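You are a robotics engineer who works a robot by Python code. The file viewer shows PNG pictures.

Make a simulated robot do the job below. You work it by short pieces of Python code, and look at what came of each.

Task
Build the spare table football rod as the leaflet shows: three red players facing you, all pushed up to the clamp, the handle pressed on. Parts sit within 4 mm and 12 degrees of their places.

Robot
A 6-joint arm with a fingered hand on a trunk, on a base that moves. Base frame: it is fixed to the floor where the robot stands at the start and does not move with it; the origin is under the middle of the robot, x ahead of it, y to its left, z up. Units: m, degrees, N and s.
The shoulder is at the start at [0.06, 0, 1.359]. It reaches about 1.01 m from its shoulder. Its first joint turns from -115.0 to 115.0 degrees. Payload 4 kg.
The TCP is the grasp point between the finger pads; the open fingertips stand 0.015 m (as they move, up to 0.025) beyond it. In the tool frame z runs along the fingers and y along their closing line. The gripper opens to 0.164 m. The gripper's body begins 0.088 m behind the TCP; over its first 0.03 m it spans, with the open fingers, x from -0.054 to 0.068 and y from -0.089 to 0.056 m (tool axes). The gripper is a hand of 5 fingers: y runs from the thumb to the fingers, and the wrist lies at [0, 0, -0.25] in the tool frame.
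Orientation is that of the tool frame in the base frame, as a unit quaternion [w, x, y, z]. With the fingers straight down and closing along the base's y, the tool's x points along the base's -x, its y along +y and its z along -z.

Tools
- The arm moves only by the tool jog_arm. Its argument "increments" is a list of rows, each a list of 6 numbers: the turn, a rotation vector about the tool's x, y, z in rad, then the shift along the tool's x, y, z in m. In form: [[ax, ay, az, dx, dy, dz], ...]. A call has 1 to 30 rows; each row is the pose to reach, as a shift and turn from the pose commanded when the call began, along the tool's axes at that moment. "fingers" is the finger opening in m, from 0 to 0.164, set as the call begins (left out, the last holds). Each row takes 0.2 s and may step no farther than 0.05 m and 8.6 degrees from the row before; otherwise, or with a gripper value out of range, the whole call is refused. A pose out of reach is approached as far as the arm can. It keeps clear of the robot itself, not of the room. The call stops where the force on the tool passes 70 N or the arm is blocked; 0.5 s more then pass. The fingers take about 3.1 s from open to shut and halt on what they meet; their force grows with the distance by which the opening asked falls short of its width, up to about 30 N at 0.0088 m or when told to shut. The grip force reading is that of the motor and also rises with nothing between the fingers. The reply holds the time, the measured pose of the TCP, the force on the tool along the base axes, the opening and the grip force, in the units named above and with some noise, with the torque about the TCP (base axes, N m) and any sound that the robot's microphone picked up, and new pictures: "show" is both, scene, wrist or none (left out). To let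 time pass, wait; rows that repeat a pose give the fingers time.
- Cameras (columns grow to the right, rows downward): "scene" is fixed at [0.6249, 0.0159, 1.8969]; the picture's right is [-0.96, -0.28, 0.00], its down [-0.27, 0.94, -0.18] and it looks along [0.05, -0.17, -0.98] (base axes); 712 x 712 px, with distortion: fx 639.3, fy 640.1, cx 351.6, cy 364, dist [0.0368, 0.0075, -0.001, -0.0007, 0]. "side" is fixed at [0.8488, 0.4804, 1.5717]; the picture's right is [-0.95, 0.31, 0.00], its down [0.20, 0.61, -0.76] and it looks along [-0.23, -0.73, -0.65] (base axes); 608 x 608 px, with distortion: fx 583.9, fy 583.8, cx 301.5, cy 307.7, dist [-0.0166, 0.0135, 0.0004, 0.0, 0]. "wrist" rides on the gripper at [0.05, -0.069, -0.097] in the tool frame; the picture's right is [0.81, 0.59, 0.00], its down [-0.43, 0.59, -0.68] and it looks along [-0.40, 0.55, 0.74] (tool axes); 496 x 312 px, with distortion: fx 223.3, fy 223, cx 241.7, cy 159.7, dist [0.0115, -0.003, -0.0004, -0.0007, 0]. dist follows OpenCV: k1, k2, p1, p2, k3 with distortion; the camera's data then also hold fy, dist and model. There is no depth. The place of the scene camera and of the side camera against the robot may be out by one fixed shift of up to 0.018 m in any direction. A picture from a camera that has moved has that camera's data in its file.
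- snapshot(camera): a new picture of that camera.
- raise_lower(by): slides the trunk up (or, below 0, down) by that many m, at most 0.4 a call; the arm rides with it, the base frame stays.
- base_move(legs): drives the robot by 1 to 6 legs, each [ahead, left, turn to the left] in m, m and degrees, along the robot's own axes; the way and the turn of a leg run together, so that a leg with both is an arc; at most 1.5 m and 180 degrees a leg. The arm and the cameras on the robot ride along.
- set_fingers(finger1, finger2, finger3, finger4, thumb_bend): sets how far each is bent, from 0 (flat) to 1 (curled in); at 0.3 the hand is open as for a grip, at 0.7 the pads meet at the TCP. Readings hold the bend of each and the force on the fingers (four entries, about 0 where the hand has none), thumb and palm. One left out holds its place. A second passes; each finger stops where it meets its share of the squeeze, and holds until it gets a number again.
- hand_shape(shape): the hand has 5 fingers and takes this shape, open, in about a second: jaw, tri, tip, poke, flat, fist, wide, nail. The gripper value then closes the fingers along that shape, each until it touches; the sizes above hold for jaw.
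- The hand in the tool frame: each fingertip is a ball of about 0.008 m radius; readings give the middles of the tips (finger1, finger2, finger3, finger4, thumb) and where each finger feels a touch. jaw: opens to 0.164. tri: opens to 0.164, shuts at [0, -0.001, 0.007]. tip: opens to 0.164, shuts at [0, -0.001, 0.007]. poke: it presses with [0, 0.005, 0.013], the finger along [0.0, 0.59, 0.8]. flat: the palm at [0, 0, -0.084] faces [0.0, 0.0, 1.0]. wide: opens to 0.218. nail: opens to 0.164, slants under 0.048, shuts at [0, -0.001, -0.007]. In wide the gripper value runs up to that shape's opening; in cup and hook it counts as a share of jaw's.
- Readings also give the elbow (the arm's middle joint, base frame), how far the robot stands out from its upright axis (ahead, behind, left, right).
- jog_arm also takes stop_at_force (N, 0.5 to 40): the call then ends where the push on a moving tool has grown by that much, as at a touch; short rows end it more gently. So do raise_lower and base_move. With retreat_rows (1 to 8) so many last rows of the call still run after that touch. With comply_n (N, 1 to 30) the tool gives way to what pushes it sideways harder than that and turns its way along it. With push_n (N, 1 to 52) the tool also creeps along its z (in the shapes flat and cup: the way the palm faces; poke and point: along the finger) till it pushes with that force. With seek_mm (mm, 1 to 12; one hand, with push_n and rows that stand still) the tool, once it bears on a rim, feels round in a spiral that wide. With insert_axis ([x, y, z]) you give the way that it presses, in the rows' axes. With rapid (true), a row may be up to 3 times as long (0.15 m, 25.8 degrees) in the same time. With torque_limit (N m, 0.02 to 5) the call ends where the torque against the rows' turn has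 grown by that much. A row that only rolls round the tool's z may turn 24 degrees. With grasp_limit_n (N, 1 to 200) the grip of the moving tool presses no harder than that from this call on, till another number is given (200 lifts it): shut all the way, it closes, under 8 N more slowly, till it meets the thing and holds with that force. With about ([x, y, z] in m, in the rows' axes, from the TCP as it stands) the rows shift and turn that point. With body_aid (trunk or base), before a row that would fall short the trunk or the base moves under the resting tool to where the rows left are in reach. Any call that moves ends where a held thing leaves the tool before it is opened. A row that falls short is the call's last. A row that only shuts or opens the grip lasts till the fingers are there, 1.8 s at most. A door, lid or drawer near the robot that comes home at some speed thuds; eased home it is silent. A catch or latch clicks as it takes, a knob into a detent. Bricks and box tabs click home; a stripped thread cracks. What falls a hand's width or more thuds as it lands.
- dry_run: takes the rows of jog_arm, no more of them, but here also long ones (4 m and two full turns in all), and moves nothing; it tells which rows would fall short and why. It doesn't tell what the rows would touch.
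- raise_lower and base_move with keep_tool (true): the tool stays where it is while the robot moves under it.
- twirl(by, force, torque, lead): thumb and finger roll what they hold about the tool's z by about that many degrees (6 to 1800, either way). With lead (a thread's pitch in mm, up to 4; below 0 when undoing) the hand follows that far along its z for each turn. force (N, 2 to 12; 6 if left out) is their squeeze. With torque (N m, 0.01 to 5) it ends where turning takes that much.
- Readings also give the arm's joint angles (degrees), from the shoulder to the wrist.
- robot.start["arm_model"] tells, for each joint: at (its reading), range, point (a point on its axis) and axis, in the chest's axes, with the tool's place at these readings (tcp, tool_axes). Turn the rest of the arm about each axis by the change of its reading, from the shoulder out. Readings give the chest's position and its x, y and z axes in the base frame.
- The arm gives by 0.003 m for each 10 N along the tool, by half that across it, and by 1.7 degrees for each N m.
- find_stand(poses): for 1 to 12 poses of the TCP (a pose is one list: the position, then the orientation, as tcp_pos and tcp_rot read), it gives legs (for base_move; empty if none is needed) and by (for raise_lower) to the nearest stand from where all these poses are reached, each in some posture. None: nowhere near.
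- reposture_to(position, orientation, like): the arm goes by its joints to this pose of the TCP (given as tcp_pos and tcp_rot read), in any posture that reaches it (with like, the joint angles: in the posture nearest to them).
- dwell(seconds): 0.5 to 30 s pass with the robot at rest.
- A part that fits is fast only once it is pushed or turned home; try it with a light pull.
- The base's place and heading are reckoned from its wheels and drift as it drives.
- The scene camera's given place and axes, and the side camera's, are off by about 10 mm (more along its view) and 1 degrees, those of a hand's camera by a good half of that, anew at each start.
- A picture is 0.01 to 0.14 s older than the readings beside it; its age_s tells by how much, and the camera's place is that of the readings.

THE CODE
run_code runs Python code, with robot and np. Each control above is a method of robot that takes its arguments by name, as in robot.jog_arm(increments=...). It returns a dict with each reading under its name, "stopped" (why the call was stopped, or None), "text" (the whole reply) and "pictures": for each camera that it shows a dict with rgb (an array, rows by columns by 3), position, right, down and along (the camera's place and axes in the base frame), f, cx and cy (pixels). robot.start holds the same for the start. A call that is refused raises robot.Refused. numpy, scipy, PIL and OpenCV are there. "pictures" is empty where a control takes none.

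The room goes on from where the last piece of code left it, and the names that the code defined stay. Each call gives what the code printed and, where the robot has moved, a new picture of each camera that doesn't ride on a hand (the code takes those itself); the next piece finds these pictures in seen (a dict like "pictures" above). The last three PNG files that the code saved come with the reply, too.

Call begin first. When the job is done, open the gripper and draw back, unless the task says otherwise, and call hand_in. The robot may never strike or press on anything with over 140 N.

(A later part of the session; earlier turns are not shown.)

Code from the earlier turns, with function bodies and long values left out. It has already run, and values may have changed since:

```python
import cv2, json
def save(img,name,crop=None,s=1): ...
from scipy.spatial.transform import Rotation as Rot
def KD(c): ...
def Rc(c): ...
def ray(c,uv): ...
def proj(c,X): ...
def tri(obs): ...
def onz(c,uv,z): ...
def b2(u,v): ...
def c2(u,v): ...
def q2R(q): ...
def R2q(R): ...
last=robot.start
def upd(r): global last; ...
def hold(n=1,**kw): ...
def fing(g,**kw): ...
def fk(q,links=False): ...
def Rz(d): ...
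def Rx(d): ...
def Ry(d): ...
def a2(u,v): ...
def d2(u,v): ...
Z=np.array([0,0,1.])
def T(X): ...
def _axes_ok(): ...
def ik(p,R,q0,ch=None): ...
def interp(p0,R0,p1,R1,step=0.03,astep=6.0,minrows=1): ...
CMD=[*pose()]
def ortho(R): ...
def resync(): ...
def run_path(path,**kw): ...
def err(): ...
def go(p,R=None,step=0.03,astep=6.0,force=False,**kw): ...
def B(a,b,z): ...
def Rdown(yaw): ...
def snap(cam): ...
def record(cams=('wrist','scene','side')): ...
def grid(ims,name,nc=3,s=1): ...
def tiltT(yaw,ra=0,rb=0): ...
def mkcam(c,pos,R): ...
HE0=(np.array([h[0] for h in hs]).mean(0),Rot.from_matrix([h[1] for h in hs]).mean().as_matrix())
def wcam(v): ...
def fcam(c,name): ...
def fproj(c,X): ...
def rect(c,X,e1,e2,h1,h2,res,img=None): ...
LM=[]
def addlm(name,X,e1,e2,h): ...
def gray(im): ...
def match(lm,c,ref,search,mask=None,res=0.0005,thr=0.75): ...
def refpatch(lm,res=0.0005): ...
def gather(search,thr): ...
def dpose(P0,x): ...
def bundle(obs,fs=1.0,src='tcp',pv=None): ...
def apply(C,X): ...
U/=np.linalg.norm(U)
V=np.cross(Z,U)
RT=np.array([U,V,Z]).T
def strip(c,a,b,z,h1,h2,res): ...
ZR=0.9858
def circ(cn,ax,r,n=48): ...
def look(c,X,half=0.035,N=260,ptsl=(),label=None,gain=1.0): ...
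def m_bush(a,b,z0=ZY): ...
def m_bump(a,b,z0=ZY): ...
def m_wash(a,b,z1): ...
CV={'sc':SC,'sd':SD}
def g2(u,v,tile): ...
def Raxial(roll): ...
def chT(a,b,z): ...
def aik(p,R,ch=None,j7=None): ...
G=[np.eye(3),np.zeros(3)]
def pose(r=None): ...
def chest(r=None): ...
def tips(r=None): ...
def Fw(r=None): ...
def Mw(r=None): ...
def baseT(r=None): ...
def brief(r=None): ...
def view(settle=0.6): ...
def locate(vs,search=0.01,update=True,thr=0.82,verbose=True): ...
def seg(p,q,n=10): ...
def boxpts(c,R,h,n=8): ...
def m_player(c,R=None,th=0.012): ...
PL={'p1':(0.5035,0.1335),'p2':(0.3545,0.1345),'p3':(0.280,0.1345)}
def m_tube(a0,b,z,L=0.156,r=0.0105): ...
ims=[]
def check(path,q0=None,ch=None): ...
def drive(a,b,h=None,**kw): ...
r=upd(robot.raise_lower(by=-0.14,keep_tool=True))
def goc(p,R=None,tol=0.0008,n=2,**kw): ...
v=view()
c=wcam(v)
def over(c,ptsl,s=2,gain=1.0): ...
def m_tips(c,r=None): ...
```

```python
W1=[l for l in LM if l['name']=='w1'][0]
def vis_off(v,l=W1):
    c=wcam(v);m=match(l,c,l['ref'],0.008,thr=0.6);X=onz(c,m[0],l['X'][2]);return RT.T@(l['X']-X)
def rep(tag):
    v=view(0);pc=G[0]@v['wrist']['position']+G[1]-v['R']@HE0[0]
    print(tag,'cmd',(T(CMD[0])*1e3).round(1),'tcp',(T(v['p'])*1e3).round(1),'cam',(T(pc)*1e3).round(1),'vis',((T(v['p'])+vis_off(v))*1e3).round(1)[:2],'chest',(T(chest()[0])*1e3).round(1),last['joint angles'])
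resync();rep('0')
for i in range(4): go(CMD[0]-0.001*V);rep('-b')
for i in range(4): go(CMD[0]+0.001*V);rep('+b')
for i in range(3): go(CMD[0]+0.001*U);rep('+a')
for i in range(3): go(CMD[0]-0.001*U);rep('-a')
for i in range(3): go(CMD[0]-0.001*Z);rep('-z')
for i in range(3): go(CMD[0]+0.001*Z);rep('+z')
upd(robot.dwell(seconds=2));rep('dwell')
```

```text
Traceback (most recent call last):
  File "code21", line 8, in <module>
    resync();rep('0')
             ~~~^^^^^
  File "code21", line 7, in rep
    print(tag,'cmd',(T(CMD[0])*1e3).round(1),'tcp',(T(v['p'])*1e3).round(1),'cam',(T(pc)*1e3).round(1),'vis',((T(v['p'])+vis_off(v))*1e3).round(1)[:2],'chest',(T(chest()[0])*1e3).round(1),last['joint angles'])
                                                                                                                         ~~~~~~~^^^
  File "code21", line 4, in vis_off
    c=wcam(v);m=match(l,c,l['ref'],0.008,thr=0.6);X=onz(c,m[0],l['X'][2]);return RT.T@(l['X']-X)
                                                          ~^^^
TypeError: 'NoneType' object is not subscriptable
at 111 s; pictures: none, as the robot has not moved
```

```python
W1s=dict(W1);W1s['h']=0.012;W1s['ref']=refpatch(W1s)
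def vis_off(v,l=W1s):
    c=wcam(v);m=match(l,c,l['ref'],0.005,thr=0.5);X=onz(c,m[0],l['X'][2]);return RT.T@(l['X']-X)
resync();rep('0')
for i in range(4): go(CMD[0]-0.001*V);rep('-b')
for i in range(4): go(CMD[0]+0.001*V);rep('+b')
for i in range(3): go(CMD[0]+0.001*U);rep('+a')
for i in range(3): go(CMD[0]-0.001*U);rep('-a')
for i in range(3): go(CMD[0]-0.001*Z);rep('-z')
for i in range(3): go(CMD[0]+0.001*Z);rep('+z')
upd(robot.dwell(seconds=2));rep('dwell')
```

```text
0 cmd [446.7 243.3 931.8] tcp [446.7 243.3 931.8] cam [447.3 241.5 931.1] vis [448.3 242.3] chest [ 218.6  641.1 1219.6] [-56.6, 26.9, 0.0, 124.1, -0.2, 28.9, 46.4]
-b cmd [446.7 242.3 931.8] tcp [448.  240.4 931.1] cam [448.9 240.3 931.5] vis [449.1 241.1] chest [ 218.6  641.1 1219.6] [-56.6, 27.0, 0.0, 123.9, -0.2, 29.0, 46.4]
-b cmd [446.7 241.3 931.8] tcp [448.7 238.9 930.4] cam [448.3 240.2 931.3] vis [448.5 239.5] chest [ 218.6  641.1 1219.6] [-56.4, 27.0, 0.0, 123.8, -0.1, 29.1, 46.2]
Traceback (most recent call last):
  File "code22", line 6, in <module>
    for i in range(4): go(CMD[0]-0.001*V);rep('-b')
                                          ~~~^^^^^^
  File "code21", line 7, in rep
    print(tag,'cmd',(T(CMD[0])*1e3).round(1),'tcp',(T(v['p'])*1e3).round(1),'cam',(T(pc)*1e3).round(1),'vis',((T(v['p'])+vis_off(v))*1e3).round(1)[:2],'chest',(T(chest()[0])*1e3).round(1),last['joint angles'])
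                                                                                                                         ~~~~~~~^^^
  File "code22", line 4, in vis_off
    c=wcam(v);m=match(l,c,l['ref'],0.005,thr=0.5);X=onz(c,m[0],l['X'][2]);return RT.T@(l['X']-X)
                                                          ~^^^
TypeError: 'NoneType' object is not subscriptable
at 112 s; pictures: scene, side
```

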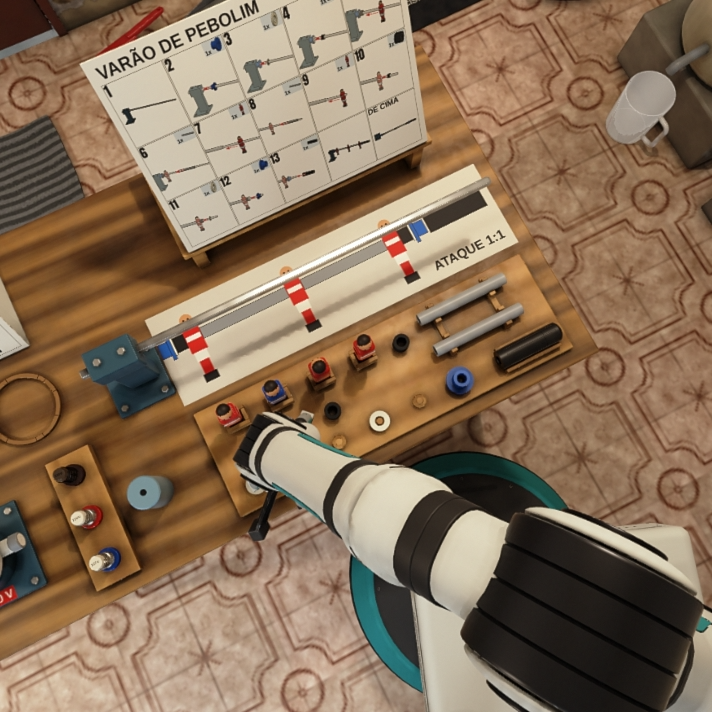

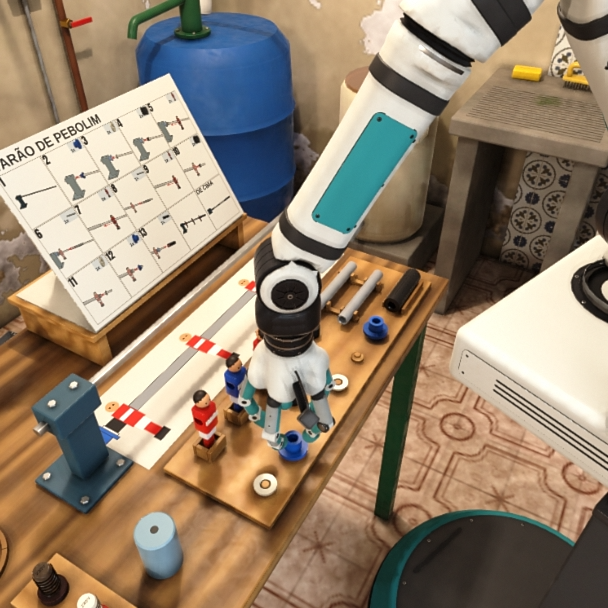

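```python
def fitcirc(xy):
    A=np.c_[2*xy,np.ones(len(xy))];s=np.linalg.lstsq(A,(xy**2).sum(1),rcond=None)[0];return s[:2],np.sqrt(s[2]+s[:2]@s[:2])
def washer_at(c,X):
    im=rect(c,X,U,V,125,125,0.0002).astype(float);m=((im[...,2]>0.72*im[...,0])&(im.sum(2)>300)).astype(np.uint8)
    cs,_=cv2.findContours(m,cv2.RETR_EXTERNAL,cv2.CHAIN_APPROX_NONE);k=max(cs,key=len)[:,0].astype(float)
    cc,r=fitcirc(k);return X+(cc[0]-125)*0.0002*U+(cc[1]-125)*0.0002*V,r*0.0002
def vis_off(v,l=W1):
    X0=l['X']*[1,1,0]+0.871*Z
    X,r=washer_at(wcam(v),X0);return RT.T@(X0-X)
rep('0')
for i in range(4): go(CMD[0]+0.001*V);rep('+b')
for i in range(3): go(CMD[0]+0.001*U);rep('+a')
for i in range(3): go(CMD[0]-0.001*U);rep('-a')
for i in range(3): go(CMD[0]-0.001*Z);rep('-z')
for i in range(3): go(CMD[0]+0.001*Z);rep('+z')
upd(robot.dwell(seconds=2));rep('dwell')
for i in range(2): hold(2);rep('hold')
```

```text
0 cmd [446.7 240.3 931.8] tcp [446.4 238.2 931.1] cam [448.1 238.  931.5] vis [447.4 238.8] chest [ 218.6  641.1 1219.6] [-56.2, 27.1, 0.0, 123.6, -0.1, 29.1, 46.0]
+b cmd [446.7 241.3 931.8] tcp [448.4 237.7 930.9] cam [447.6 239.8 929.8] vis [447.8 239.1] chest [ 218.6  641.1 1219.6] [-56.3, 27.0, 0.0, 123.7, -0.2, 29.1, 46.1]
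+b cmd [446.7 242.3 931.8] tcp [447.4 239.2 930.8] cam [447.4 240.4 929.9] vis [447.7 240.8] chest [ 218.6  641.  1219.6] [-56.4, 27.0, 0.0, 123.9, -0.2, 28.9, 46.2]
+b cmd [446.7 243.3 931.8] tcp [447.2 239.9 930.8] cam [447.2 242.3 930.6] vis [447.2 241.8] chest [ 218.6  641.1 1219.6] [-56.5, 26.8, 0.0, 124.1, -0.2, 28.8, 46.3]
+b cmd [446.7 244.3 931.8] tcp [447.1 241.9 931.3] cam [445.5 242.7 930.9] vis [447.2 243. ] chest [ 218.6  641.1 1219.6] [-56.6, 26.7, 0.0, 124.3, -0.2, 28.8, 46.4]
+a cmd [447.7 244.3 931.8] tcp [449.1 241.8 931.4] cam [448.2 242.7 929.6] vis [448.9 243.5] chest [ 218.6  641.  1219.6] [-56.7, 26.9, 0.0, 124.1, -0.2, 28.8, 46.6]
+a cmd [448.7 244.3 931.8] tcp [450.4 242.  931.3] cam [449.7 243.3 930. ] vis [450.2 243.5] chest [ 218.6  641.1 1219.6] [-56.9, 26.9, 0.0, 124.0, -0.2, 28.9, 46.7]
+a cmd [449.7 244.3 931.8] tcp [450.6 242.4 931.4] cam [450.  243.8 930.1] vis [450.5 243.9] chest [ 218.6  641.1 1219.6] [-57.0, 26.9, 0.0, 124.0, -0.2, 28.9, 46.8]
-a cmd [448.7 244.3 931.8] tcp [449.5 242.5 931.1] cam [448.9 243.6 930.8] vis [449.4 243.7] chest [ 218.6  641.1 1219.6] [-56.8, 26.8, 0.0, 124.2, -0.2, 28.9, 46.6]
-a cmd [447.7 244.3 931.8] tcp [447.9 242.7 930.9] cam [447.8 243.  930.2] vis [448.4 244. ] chest [ 218.6  641.1 1219.6] [-56.7, 26.8, 0.0, 124.3, -0.2, 28.7, 46.5]
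-a cmd [446.7 244.3 931.8] tcp [447.2 242.5 930.9] cam [447.3 242.7 929.8] vis [447.3 243.9] chest [ 218.6  641.1 1219.6] [-56.6, 26.8, 0.0, 124.4, -0.2, 28.7, 46.4]
-z cmd [446.7 244.3 930.8] tcp [447.6 242.8 929. ] cam [446.3 241.1 929.4] vis [447.1 243.1] chest [ 218.6  641.1 1219.6] [-56.6, 26.9, 0.0, 124.3, -0.2, 28.6, 46.4]
-z cmd [446.7 244.3 929.8] tcp [446.6 241.6 929.4] cam [447.1 242.8 928.3] vis [447.1 243.5] chest [ 218.6  641.1 1219.6] [-56.5, 27.1, 0.0, 124.3, -0.2, 28.4, 46.3]
-z cmd [446.7 244.3 928.8] tcp [448.4 240.5 927. ] cam [447.7 243.5 928.1] vis [448.2 243. ] chest [ 218.6  641.1 1219.6] [-56.7, 27.3, 0.0, 124.1, -0.2, 28.4, 46.5]
+z cmd [446.7 244.3 929.8] tcp [448.7 240.9 927.2] cam [448.3 243.1 927. ] vis [448.5 243.3] chest [ 218.6  641.1 1219.6] [-56.7, 27.3, 0.0, 124.2, -0.2, 28.4, 46.5]
+z cmd [446.7 244.3 930.8] tcp [449.1 242.9 929.4] cam [447.8 243.7 929.1] vis [448.7 243.9] chest [ 218.6  641.1 1219.6] [-56.8, 27.0, 0.0, 124.2, -0.2, 28.6, 46.6]
+z cmd [446.7 244.3 931.8] tcp [447.9 242.1 931.2] cam [448.  242.2 931. ] vis [448.6 243.9] chest [ 218.6  641.1 1219.6] [-56.7, 26.9, 0.0, 124.2, -0.2, 28.8, 46.5]
dwell cmd [446.7 244.3 931.8] tcp [447.9 242.1 931.1] cam [448.1 242.1 930.9] vis [448.5 243.8] chest [ 218.6  641.1 1219.6] [-56.7, 26.9, 0.0, 124.2, -0.2, 28.8, 46.5]
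hold cmd [446.7 244.3 931.8] tcp [447.9 242.1 931.1] cam [448.1 242.1 930.9] vis [448.5 243.8] chest [ 218.6  641.1 1219.6] [-56.7, 26.9, 0.0, 124.2, -0.2, 28.8, 46.5]
hold cmd [446.7 244.3 931.8] tcp [447.9 242.1 931.1] cam [448.1 242.1 930.9] vis [448.5 243.8] chest [ 218.6  641.1 1219.6] [-56.7, 26.9, 0.0, 124.2, -0.2, 28.8, 46.5]
at 123 s; pictures: scene, side
```

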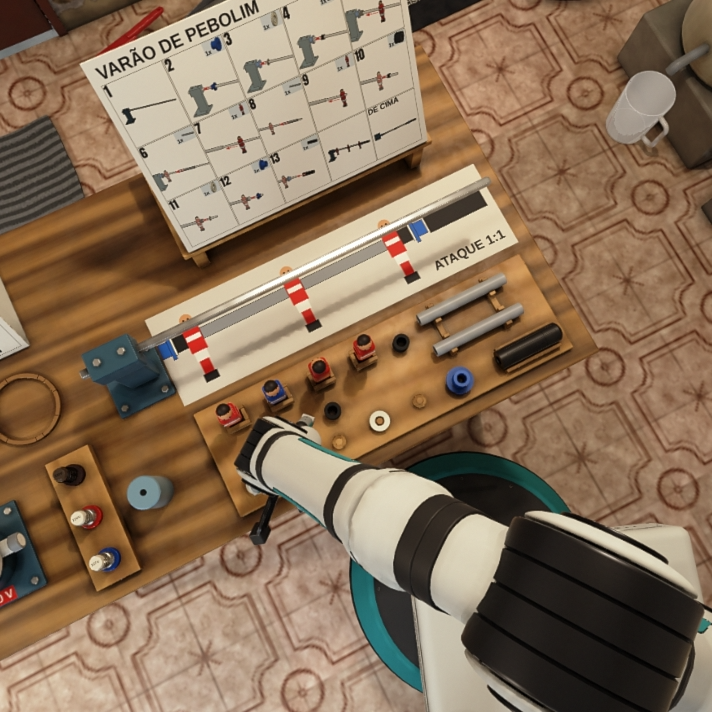

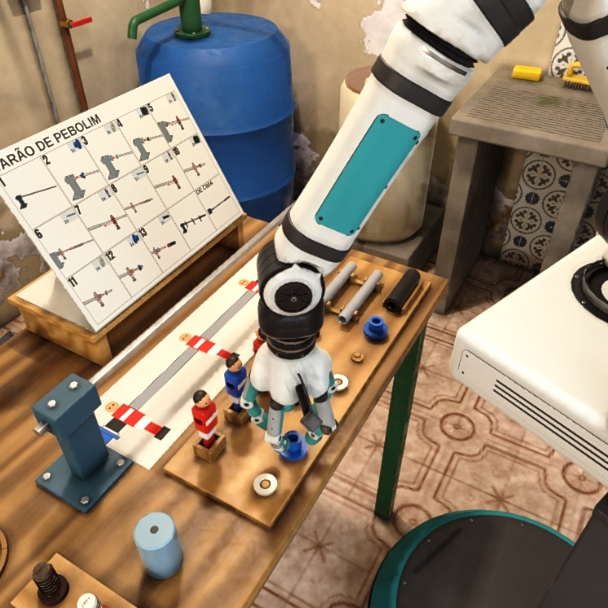

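```python
def view(settle=0.6):
    if settle: upd(robot.dwell(seconds=settle))
    p,R=pose();w=snap('wrist')
    R2=G[0]@ortho(Rc(w))@HE0[1].T;p2=G[0]@w['position']+G[1]-R2@HE0[0]
    return {'r':last,'p':0.6*p+0.4*p2,'R':Rot.from_matrix([R,R2]).mean(weights=[.6,.4]).as_matrix(),'wrist':w}
def sync(v): CMD[0],CMD[1]=v['p'].copy(),v['R'].copy()
v=view(0);v['p']=v['p']+RT@vis_off(v)*[1,1,0];sync(v);print(T(v['p']))
go(B(0.448,0.241,0.8915),Rdown(-190),step=0.008,stop_at_force=6);brief()
v=view();c=wcam(v);save(over(c,m_bush(0.448,0.241,0.869)+[m_tips(c)],2),'a.png');print(T(v['p']))
print(np.array([T(t) for t in tips()]))
```

```text
[0.4485 0.2438 0.931 ]
t 125.1 T [0.4484 0.2391 0.8923] F [0.  0.  0.7] M [-0.01 -0.02  0.  ] gap 0.0473 grip 0.2 ff [0.1, 0.0, 0.1, 0.1, 0.0, 0.0] stop None
[0.448  0.2392 0.8925]
[[0.4806 0.2441 0.886 ]
 [0.462  0.2104 0.8857]
 [0.4249 0.217  0.8868]
 [0.4207 0.2537 0.8853]
 [0.4536 0.2705 0.8851]]
at 126 s; pictures: scene, side, a.png
```

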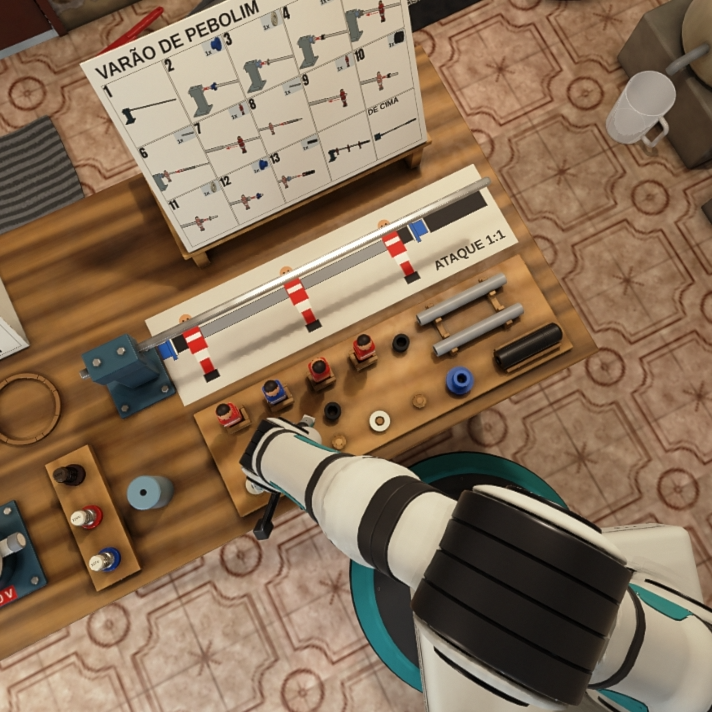

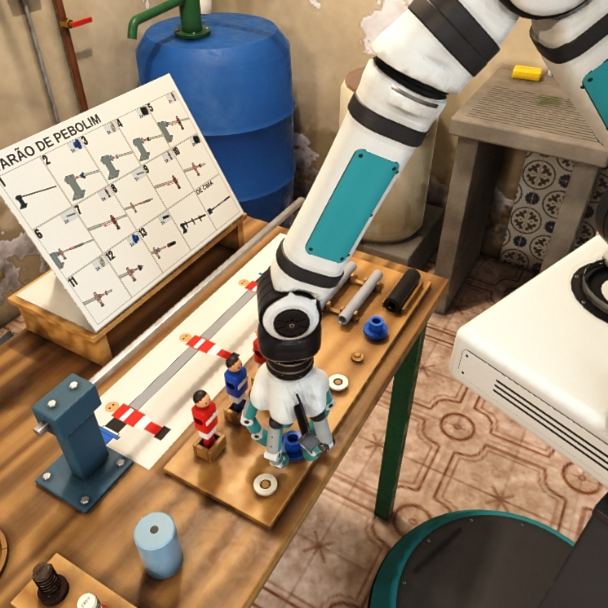

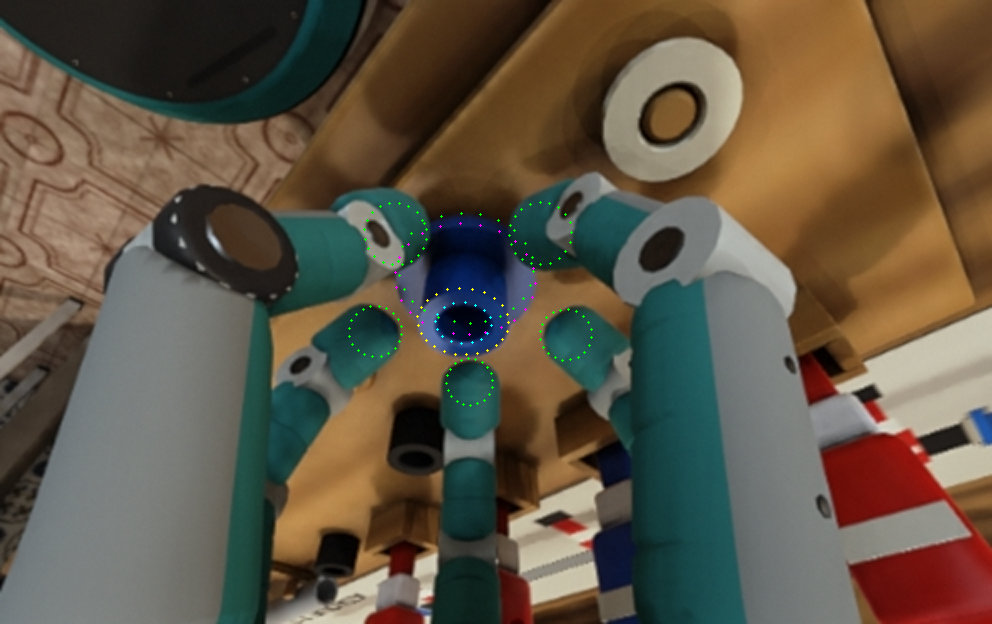

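```python
go(CMD[0]+0.0012*V)
r=hold(6,fingers=0.0,grasp_limit_n=12);brief();print(np.array(r['fingertips']));print(r['text'])
r=hold(4);brief();print(np.array(r['fingertips']))
v=view();c=wcam(v);save(over(c,m_bush(0.448,0.241,0.869)+[m_tips(c)],2),'a.png')
```

```text
t 128.3 T [0.4476 0.2404 0.8921] F [0.6 0.2 0.4] M [-0.04  0.02  0.02] gap 0.0169 grip 12.0 ff [9.8, 13.2, 11.1, 11.7, 13.7, 0.1] stop None
[[ 0.0161 -0.0048  0.007 ]
 [ 0.0105  0.0148  0.0079]
 [-0.0105  0.0151  0.0072]
 [-0.0171 -0.0045  0.0068]
 [ 0.0001 -0.0157  0.0074]]
time_s: 128.3
tcp_pos: [0.6976, -0.009, 0.8921]
tcp_rot: [0.001, 0.962, 0.272, -0.002]
ft_force: [0.3, 0.5, 0.4]
mean force: [-0.06, 0.13, 0.22]
moment: [-0.04, -0.01, 0.02]
finger_gap: 0.0169
grip_force: 12.0
shape: jaw
bend: [0.66, 0.65, 0.65, 0.65, 0.66]
finger forces: [9.8, 13.2, 11.1, 11.7, 13.7, 0.1]
fingertips: [[0.0161, -0.0048, 0.007], [0.0105, 0.0148, 0.0079], [-0.0105, 0.0151, 0.0072], [-0.0171, -0.0045, 0.0068], [0.0001, -0.0157, 0.0074]]
touch: [[0.0104, -0.0032, 0.005], [0.0075, 0.0109, 0.0072], [-0.0073, 0.011, 0.0072], [-0.0119, -0.0043, 0.0067], [-0.0001, -0.0116, 0.0065]]
joint angles: [-56.5, 32.6, 0.0, 123.1, -0.2, 24.2, 46.3]
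elbow: [0.4978, 0.0342, 1.498]
joints allow a turn about the tool's z of: [120.0, -220.0]
trunk travel left (down, up): [-0.747, 0.243]
robot x, y, heading: [0.2603, 0.1388, -68.8]
stands out: [0.356, 0.344, 0.418, 0.314]
chest position: [0.2603, 0.1382, 1.2196]
chest axes: [[0.362, -0.9322, -0.0006], [0.9322, 0.362, -0.0023], [0.0024, 0.0002, 1.0]]
t 129.2 T [0.4476 0.2404 0.8921] F [0.1 0.1 0. ] M [0.01 0.01 0.01] gap 0.0169 grip 11.5 ff [9.7, 13.2, 11.1, 11.7, 13.7, 0.0] stop None
[[ 0.0161 -0.0048  0.007 ]
 [ 0.0105  0.0148  0.0079]
 [-0.0105  0.0151  0.0072]
 [-0.0171 -0.0045  0.0068]
 [ 0.0001 -0.0157  0.0074]]
at 130 s; pictures: scene, side, a.png
```

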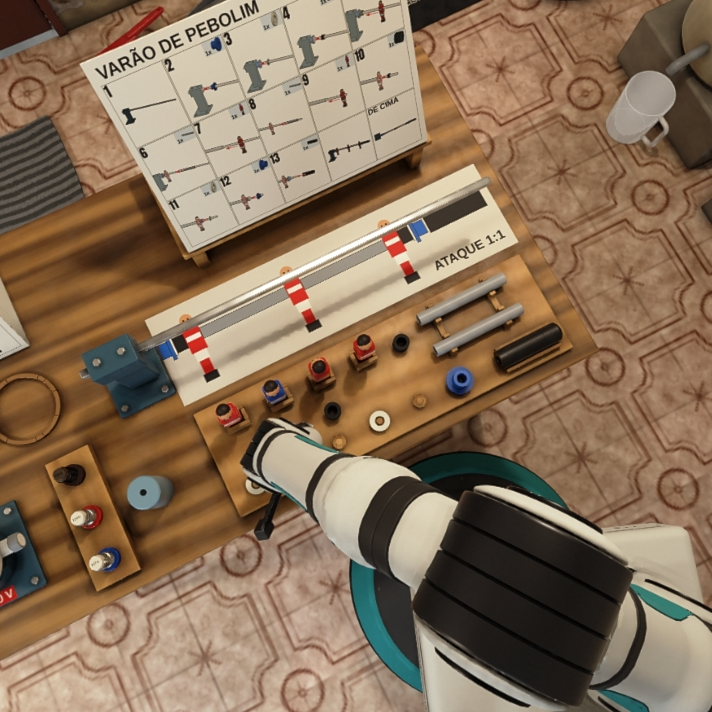

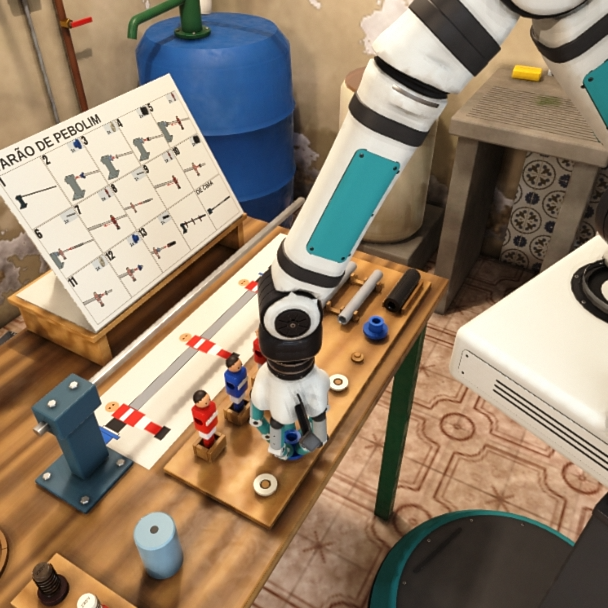

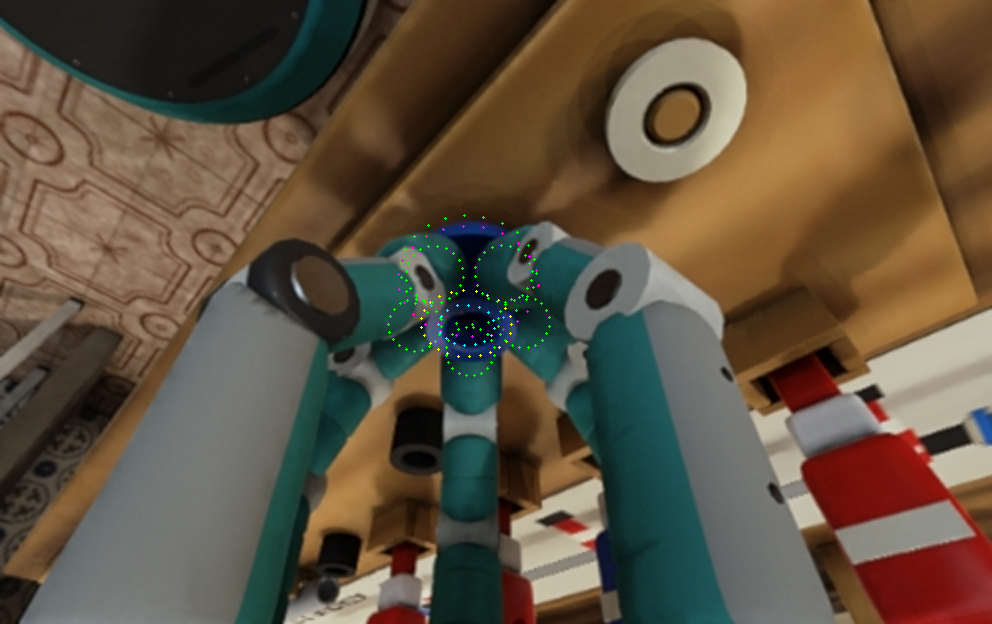

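```python
go(CMD[0]+0.03*Z,step=0.006);brief()
go(B(0.448,0.25,1.06));brief()
def m_cyl(p,R,secs,n=24): return [circ(p+R[:,2]*z,R[:,2],r,n) for z,r in secs]
BUSH=[(0,.0125),(0,.0078),(0.018,.022),(0.024,.022)]
v=view();c=wcam(v);sd=fcam(snap('side'),'side')
pb=v['p']+v['R']@[0,0.0005,-0.001]
m=m_cyl(pb,v['R'],BUSH)
grid([look(c,pb+v['R'][:,2]*0.01,0.035,600,m,gain=1.6),look(sd,pb+v['R'][:,2]*0.01,0.035,600,m,gain=1.3),look(c,pb+v['R'][:,2]*0.01,0.035,600,gain=1.6),look(sd,pb+v['R'][:,2]*0.01,0.035,600,gain=1.3)],'a.png',2)
```

```text
t 131.4 T [0.4473 0.2405 0.9224] F [0.5 0.1 0.2] M [ 0.02  0.04 -0.04] gap 0.017 grip 11.7 ff [9.8, 13.5, 10.8, 11.5, 14.3, 0.1] stop None
t 133.0 T [0.4464 0.2466 1.0612] F [-0.3 -1.4 -1. ] M [ 0.02 -0.03  0.  ] gap 0.0169 grip 12.6 ff [9.1, 13.2, 11.0, 11.4, 13.6, 0.1] stop None
at 134 s; pictures: scene, side, a.png
```

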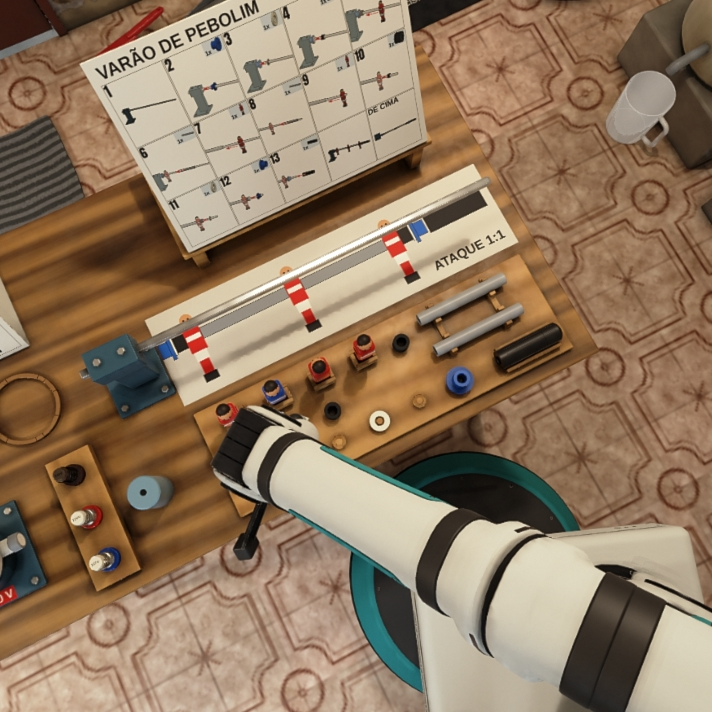

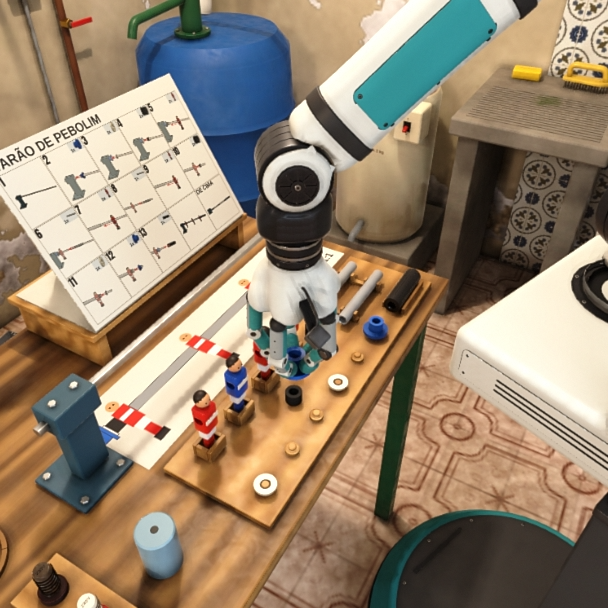

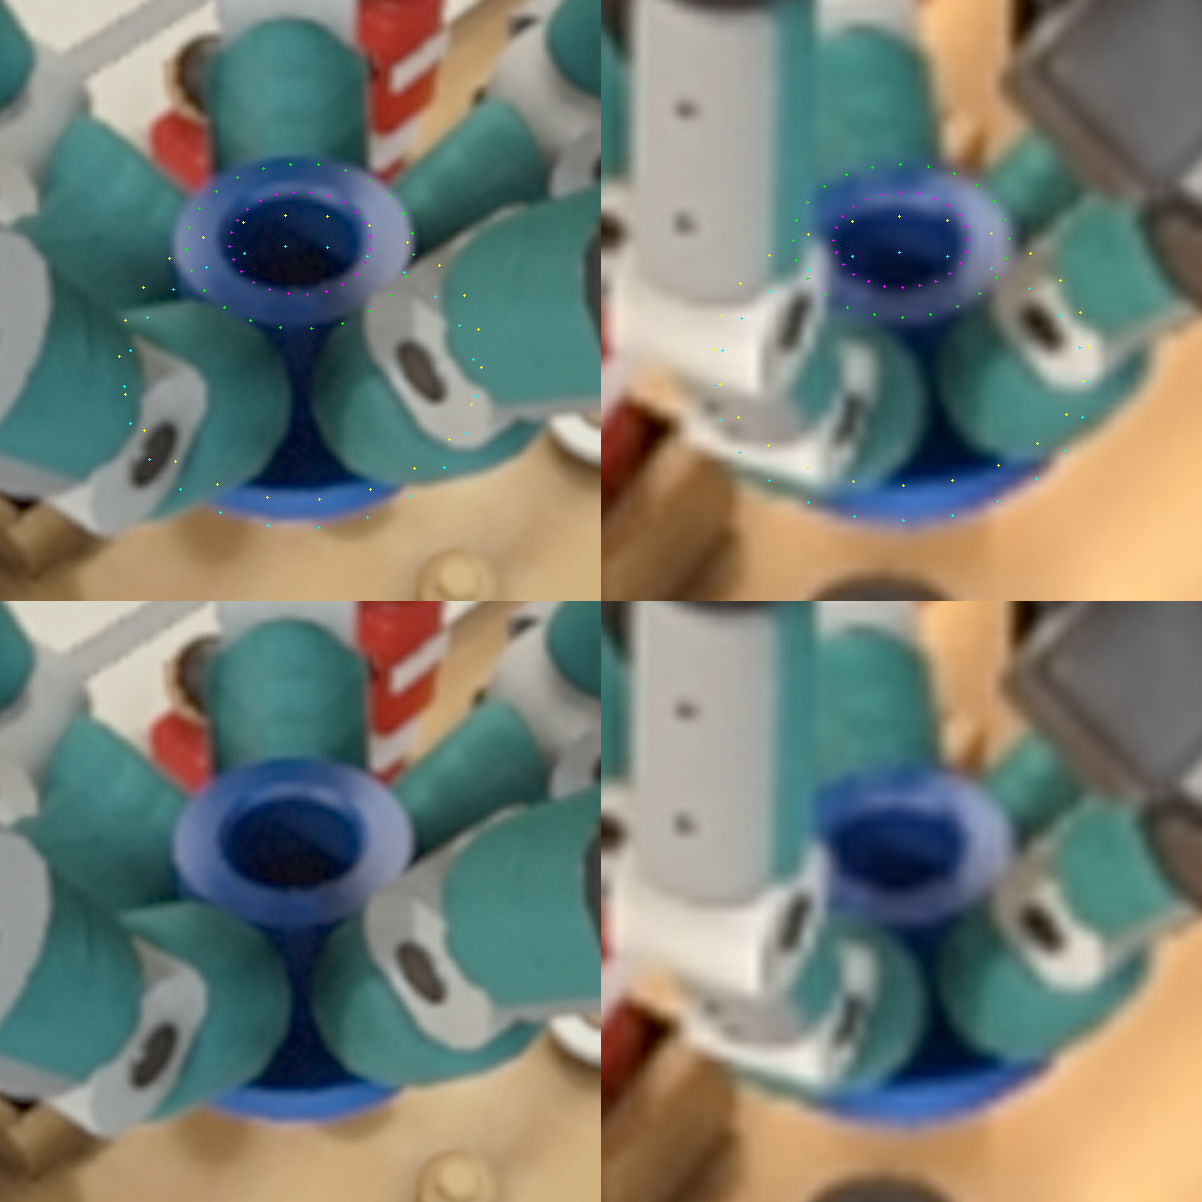

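```python
go(B(0.35,0.2,1.12),Rdown(-170));v=view();locate([v]);print(baseT())
drive(-0.50,0.62);brief()
def jpath(p,R,q0=None,ch=None,j7=None,step=0.035,astep=7):
    cp,cR=ch or chest()
    qa,_=aik(CMD[0],CMD[1],ch,last['joint angles'][6]);qb,m=aik(p,R,ch,j7)
    assert qb is not None and m>0,(qb,m)
    for n in range(2,200):
        path=[]
        pa,Ra=fk(qa);pb_,Rb=fk(qb);ea=CMD[0]-(cp+cR@pa);eb=p-(cp+cR@pb_)
        for k in range(1,n+1):
            s=k/n;pp,RR=fk(qa+(qb-qa)*s);path.append((cp+cR@pp+ea*(1-s)+eb*s,cR@RR))
        path[-1]=(np.array(p),R);prev=[tuple(CMD)]+path[:-1]
        if max(np.linalg.norm(a[0]-b[0]) for a,b in zip(prev,path))<step and max(np.degrees(Rot.from_matrix(a[1].T@b[1]).magnitude()) for a,b in zip(prev,path))<astep: break
    return path,qb
path,qb=jpath(B(-0.10,0.0,1.08),Raxial(0));print(last['joint angles'],qb,len(path))
for p,R in path[::2]: print(T(p),RT.T@R[:,2])
print(aik(B(-0.05,0,ZR),Raxial(0)))
```

```text
loc n [10] inl 10 med 0.06 shift T mm [0.2 0.3] deg 0.01 pv mm [[0.0, 0.0, 0.0]]
[   0.2192    0.6417 -110.436 ]
base [  -0.493    0.617 -110.336] stopped None stands [0.433, 0.315, 0.339, 0.32]
t 139.9 T [-0.3594  0.1772  1.1208] F [-0.4  0.3  0.7] M [-0.    0.03  0.02] gap 0.0169 grip 11.8 ff [9.3, 13.3, 11.8, 11.7, 14.2, 0.0] stop None
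[-41.9, 3.4, 0.0, 121.2, 0.1, 55.2, 11.3] [-36.4579  56.2334   0.      87.4595 103.1161  80.6348  -0.8578] 16
[-0.3383  0.1806  1.1108] [ 0.0713  0.0739 -0.9947]
[-0.2933  0.1831  1.0958] [ 0.228   0.2057 -0.9517]
[-0.2469  0.1784  1.087 ] [ 0.3959  0.301  -0.8676]
[-0.2021  0.1648  1.0833] [ 0.5635  0.3518 -0.7475]
[-0.1621  0.1419  1.0832] [ 0.7184  0.3535 -0.5991]
[-0.13    0.1097  1.0845] [ 0.8486  0.3054 -0.432 ]
[-0.1083  0.0697  1.0851] [ 0.9432  0.2111 -0.2565]
[-0.0993  0.024   1.0829] [ 0.9934  0.0781 -0.0832]
(array([-41.0457,  70.3529,   0.    ,  76.0346, 107.4746,  78.8091,  -4.202 ]), 2.1908595412922267)
at 140 s; pictures: scene, side
```

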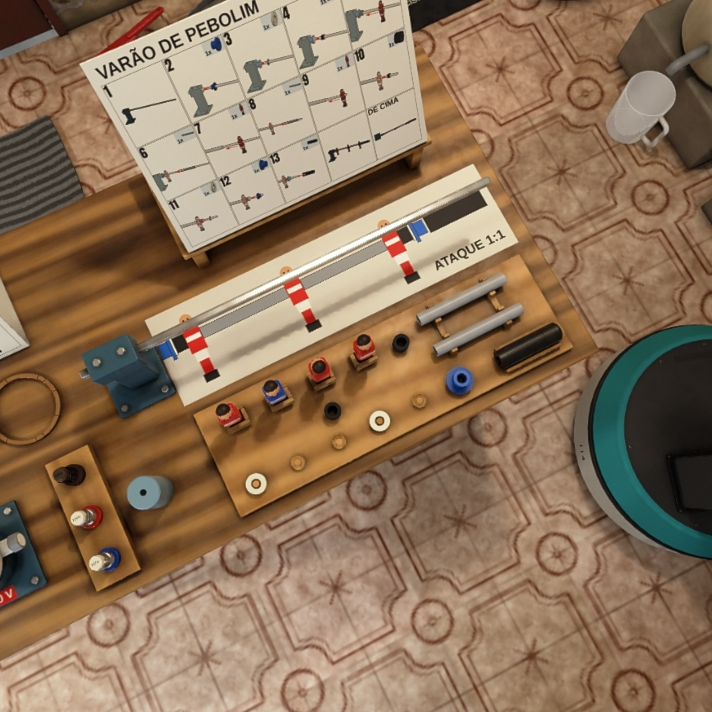

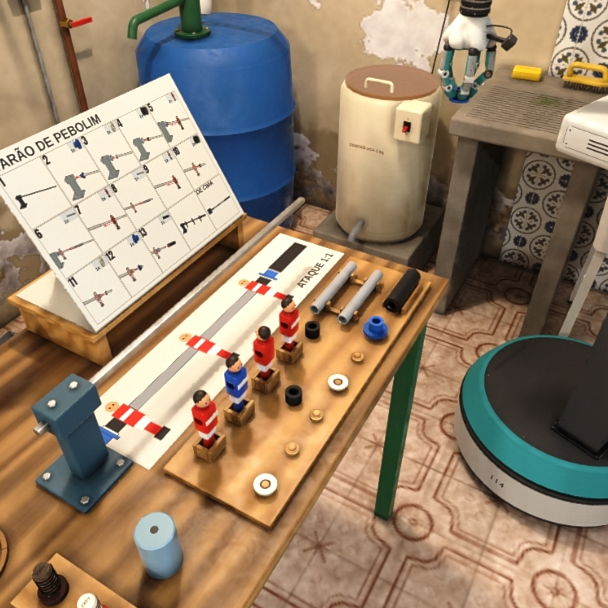

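```python
r=upd(robot.raise_lower(by=-0.08,keep_tool=True));resync();brief()
def pitch(R,d): return RT@Ry(d)@RT.T@R
path,qb=jpath(B(-0.09,0.0,1.08),pitch(Raxial(0),12));print(qb,check(path))
run_path(path);brief();print(last['joint angles'],err())
v=view();locate([v],0.03);v=view(0);locate([v],0.006)
save(v['wrist']['rgb'],'a.png',None,2);print(baseT())
```

```text
t 141.7 T [-0.3589  0.1771  1.1213] F [-0.7 -0.3 -0.4] M [ 0.03  0.01 -0.02] gap 0.0169 grip 12.2 ff [9.5, 13.2, 12.0, 11.6, 14.2, 0.1] stop None
[-37.8286  42.2144   0.      90.2236  92.8011  69.1556  12.8164] (array([-37.8286,  42.2144,   0.    ,  90.2236,  92.8011,  69.1556,  12.8164]), 0, 11.84444780263847, np.float64(6.229931668850213))
t 145.3 T [-0.0924 -0.0011  1.0807] F [-0.2  0.3  0. ] M [-0.05  0.02 -0.05] gap 0.0169 grip 12.2 ff [9.8, 13.1, 12.4, 11.6, 13.5, 0.0] stop None
[-37.7, 42.0, 0.0, 90.4, 92.8, 69.1, 12.8] (array([-0.001 , -0.0025,  0.0007]), array([ 0.0632,  0.0067, -0.1608]))
loc n [17] inl 16 med 0.07 shift T mm [-6.2  3.4] deg 0.12 pv mm [[-0.0, 0.0, 0.4]]
loc n [16] inl 16 med 0.07 shift T mm [-0.3  0.2] deg -0.0 pv mm [[-0.0, 0.0, 0.4]]
[  -0.501     0.6202 -110.2198]
at 146 s; pictures: scene, side, a.png
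```

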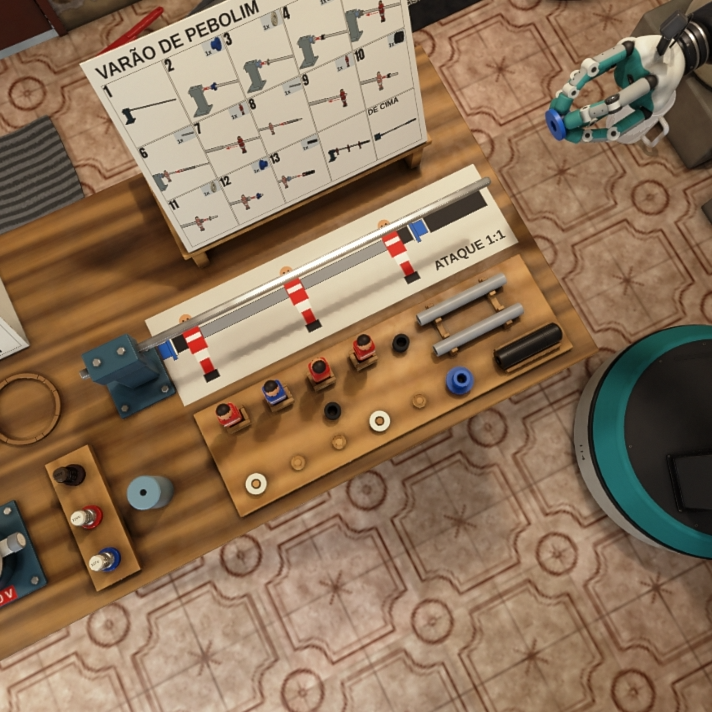

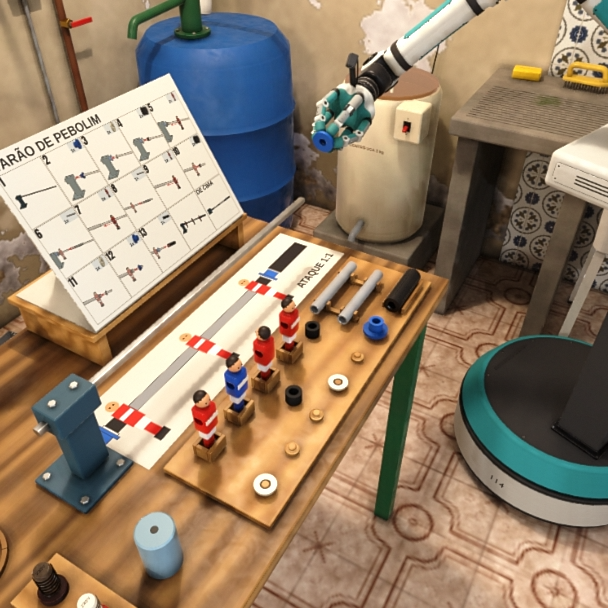

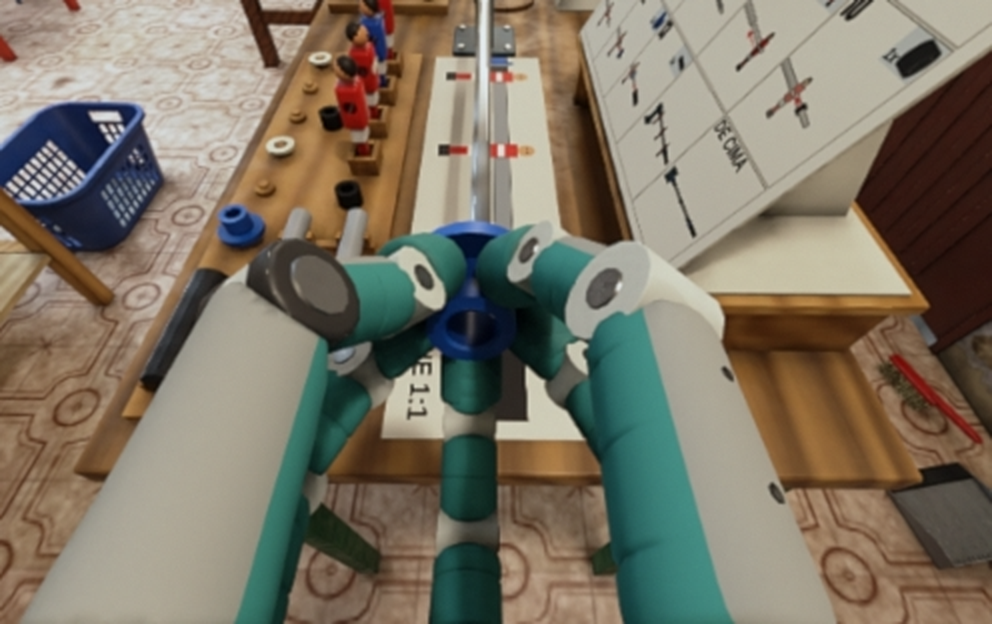

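```python
sync(v)
OFF=np.array([0.0004,0.0012,0.023])   # bush face centre in the tool
Rt=Raxial(0)
go(B(-0.03,0,ZR+0.03)-Rt@OFF,Rt)
go(B(-0.025,0,ZR)-Rt@OFF,Rt);brief();print(last['joint angles'])
def m_rod(a0=0,a1=0.06): return [np.vstack([circ(B(a,0,ZR),U,0.007,12) for a in np.linspace(a0+0.006,a1,3)]+[seg(B(a0-0.03,0,ZR),B(a1,0,ZR),30)])]
def tri3(m,X,half=0.04,v=None,name='a.png',gain=1.3,plain=True):
    v=v or view();cs=[wcam(v),fcam(snap('scene'),'scene'),fcam(snap('side'),'side')]
    ims=[look(c,X,half,520,m,gain=gain) for c in cs]
    if plain: ims+=[look(c,X,half,520,gain=gain) for c in cs]
    grid(ims,name,3);return cs
v=view();print('read',T(v['p']+v['R']@OFF));locate([v],update=False);print('vis',T(v['p']+v['R']@OFF),RT.T@v['R'][:,2])
pf=v['p']+v['R']@OFF
cs=tri3(m_cyl(pf,v['R'],[(-0.024,.0125),(0,.0078),(0,.022)])+m_rod(),B(-0.015,0,ZR),v=v)
```

```text
t 148.0 T [-0.045   0.0022  0.9852] F [ 0.6  0.  -0.3] M [-0.04  0.02 -0.02] gap 0.0169 grip 12.0 ff [9.9, 12.7, 11.8, 11.0, 14.1, 0.0] stop None
[-42.0, 60.4, 0.0, 81.6, 107.7, 76.9, -0.3]
read [-0.0217  0.0013  0.9847]
loc n [9] inl 9 med 0.07 shift T mm [-0.3  0.5] deg -0.0 pv mm [[-0.0, 0.0, 1.3]]
vis [-0.022   0.0018  0.986 ] [ 1.     -0.0006  0.0019]
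at 149 s; pictures: scene, side, a.png
```

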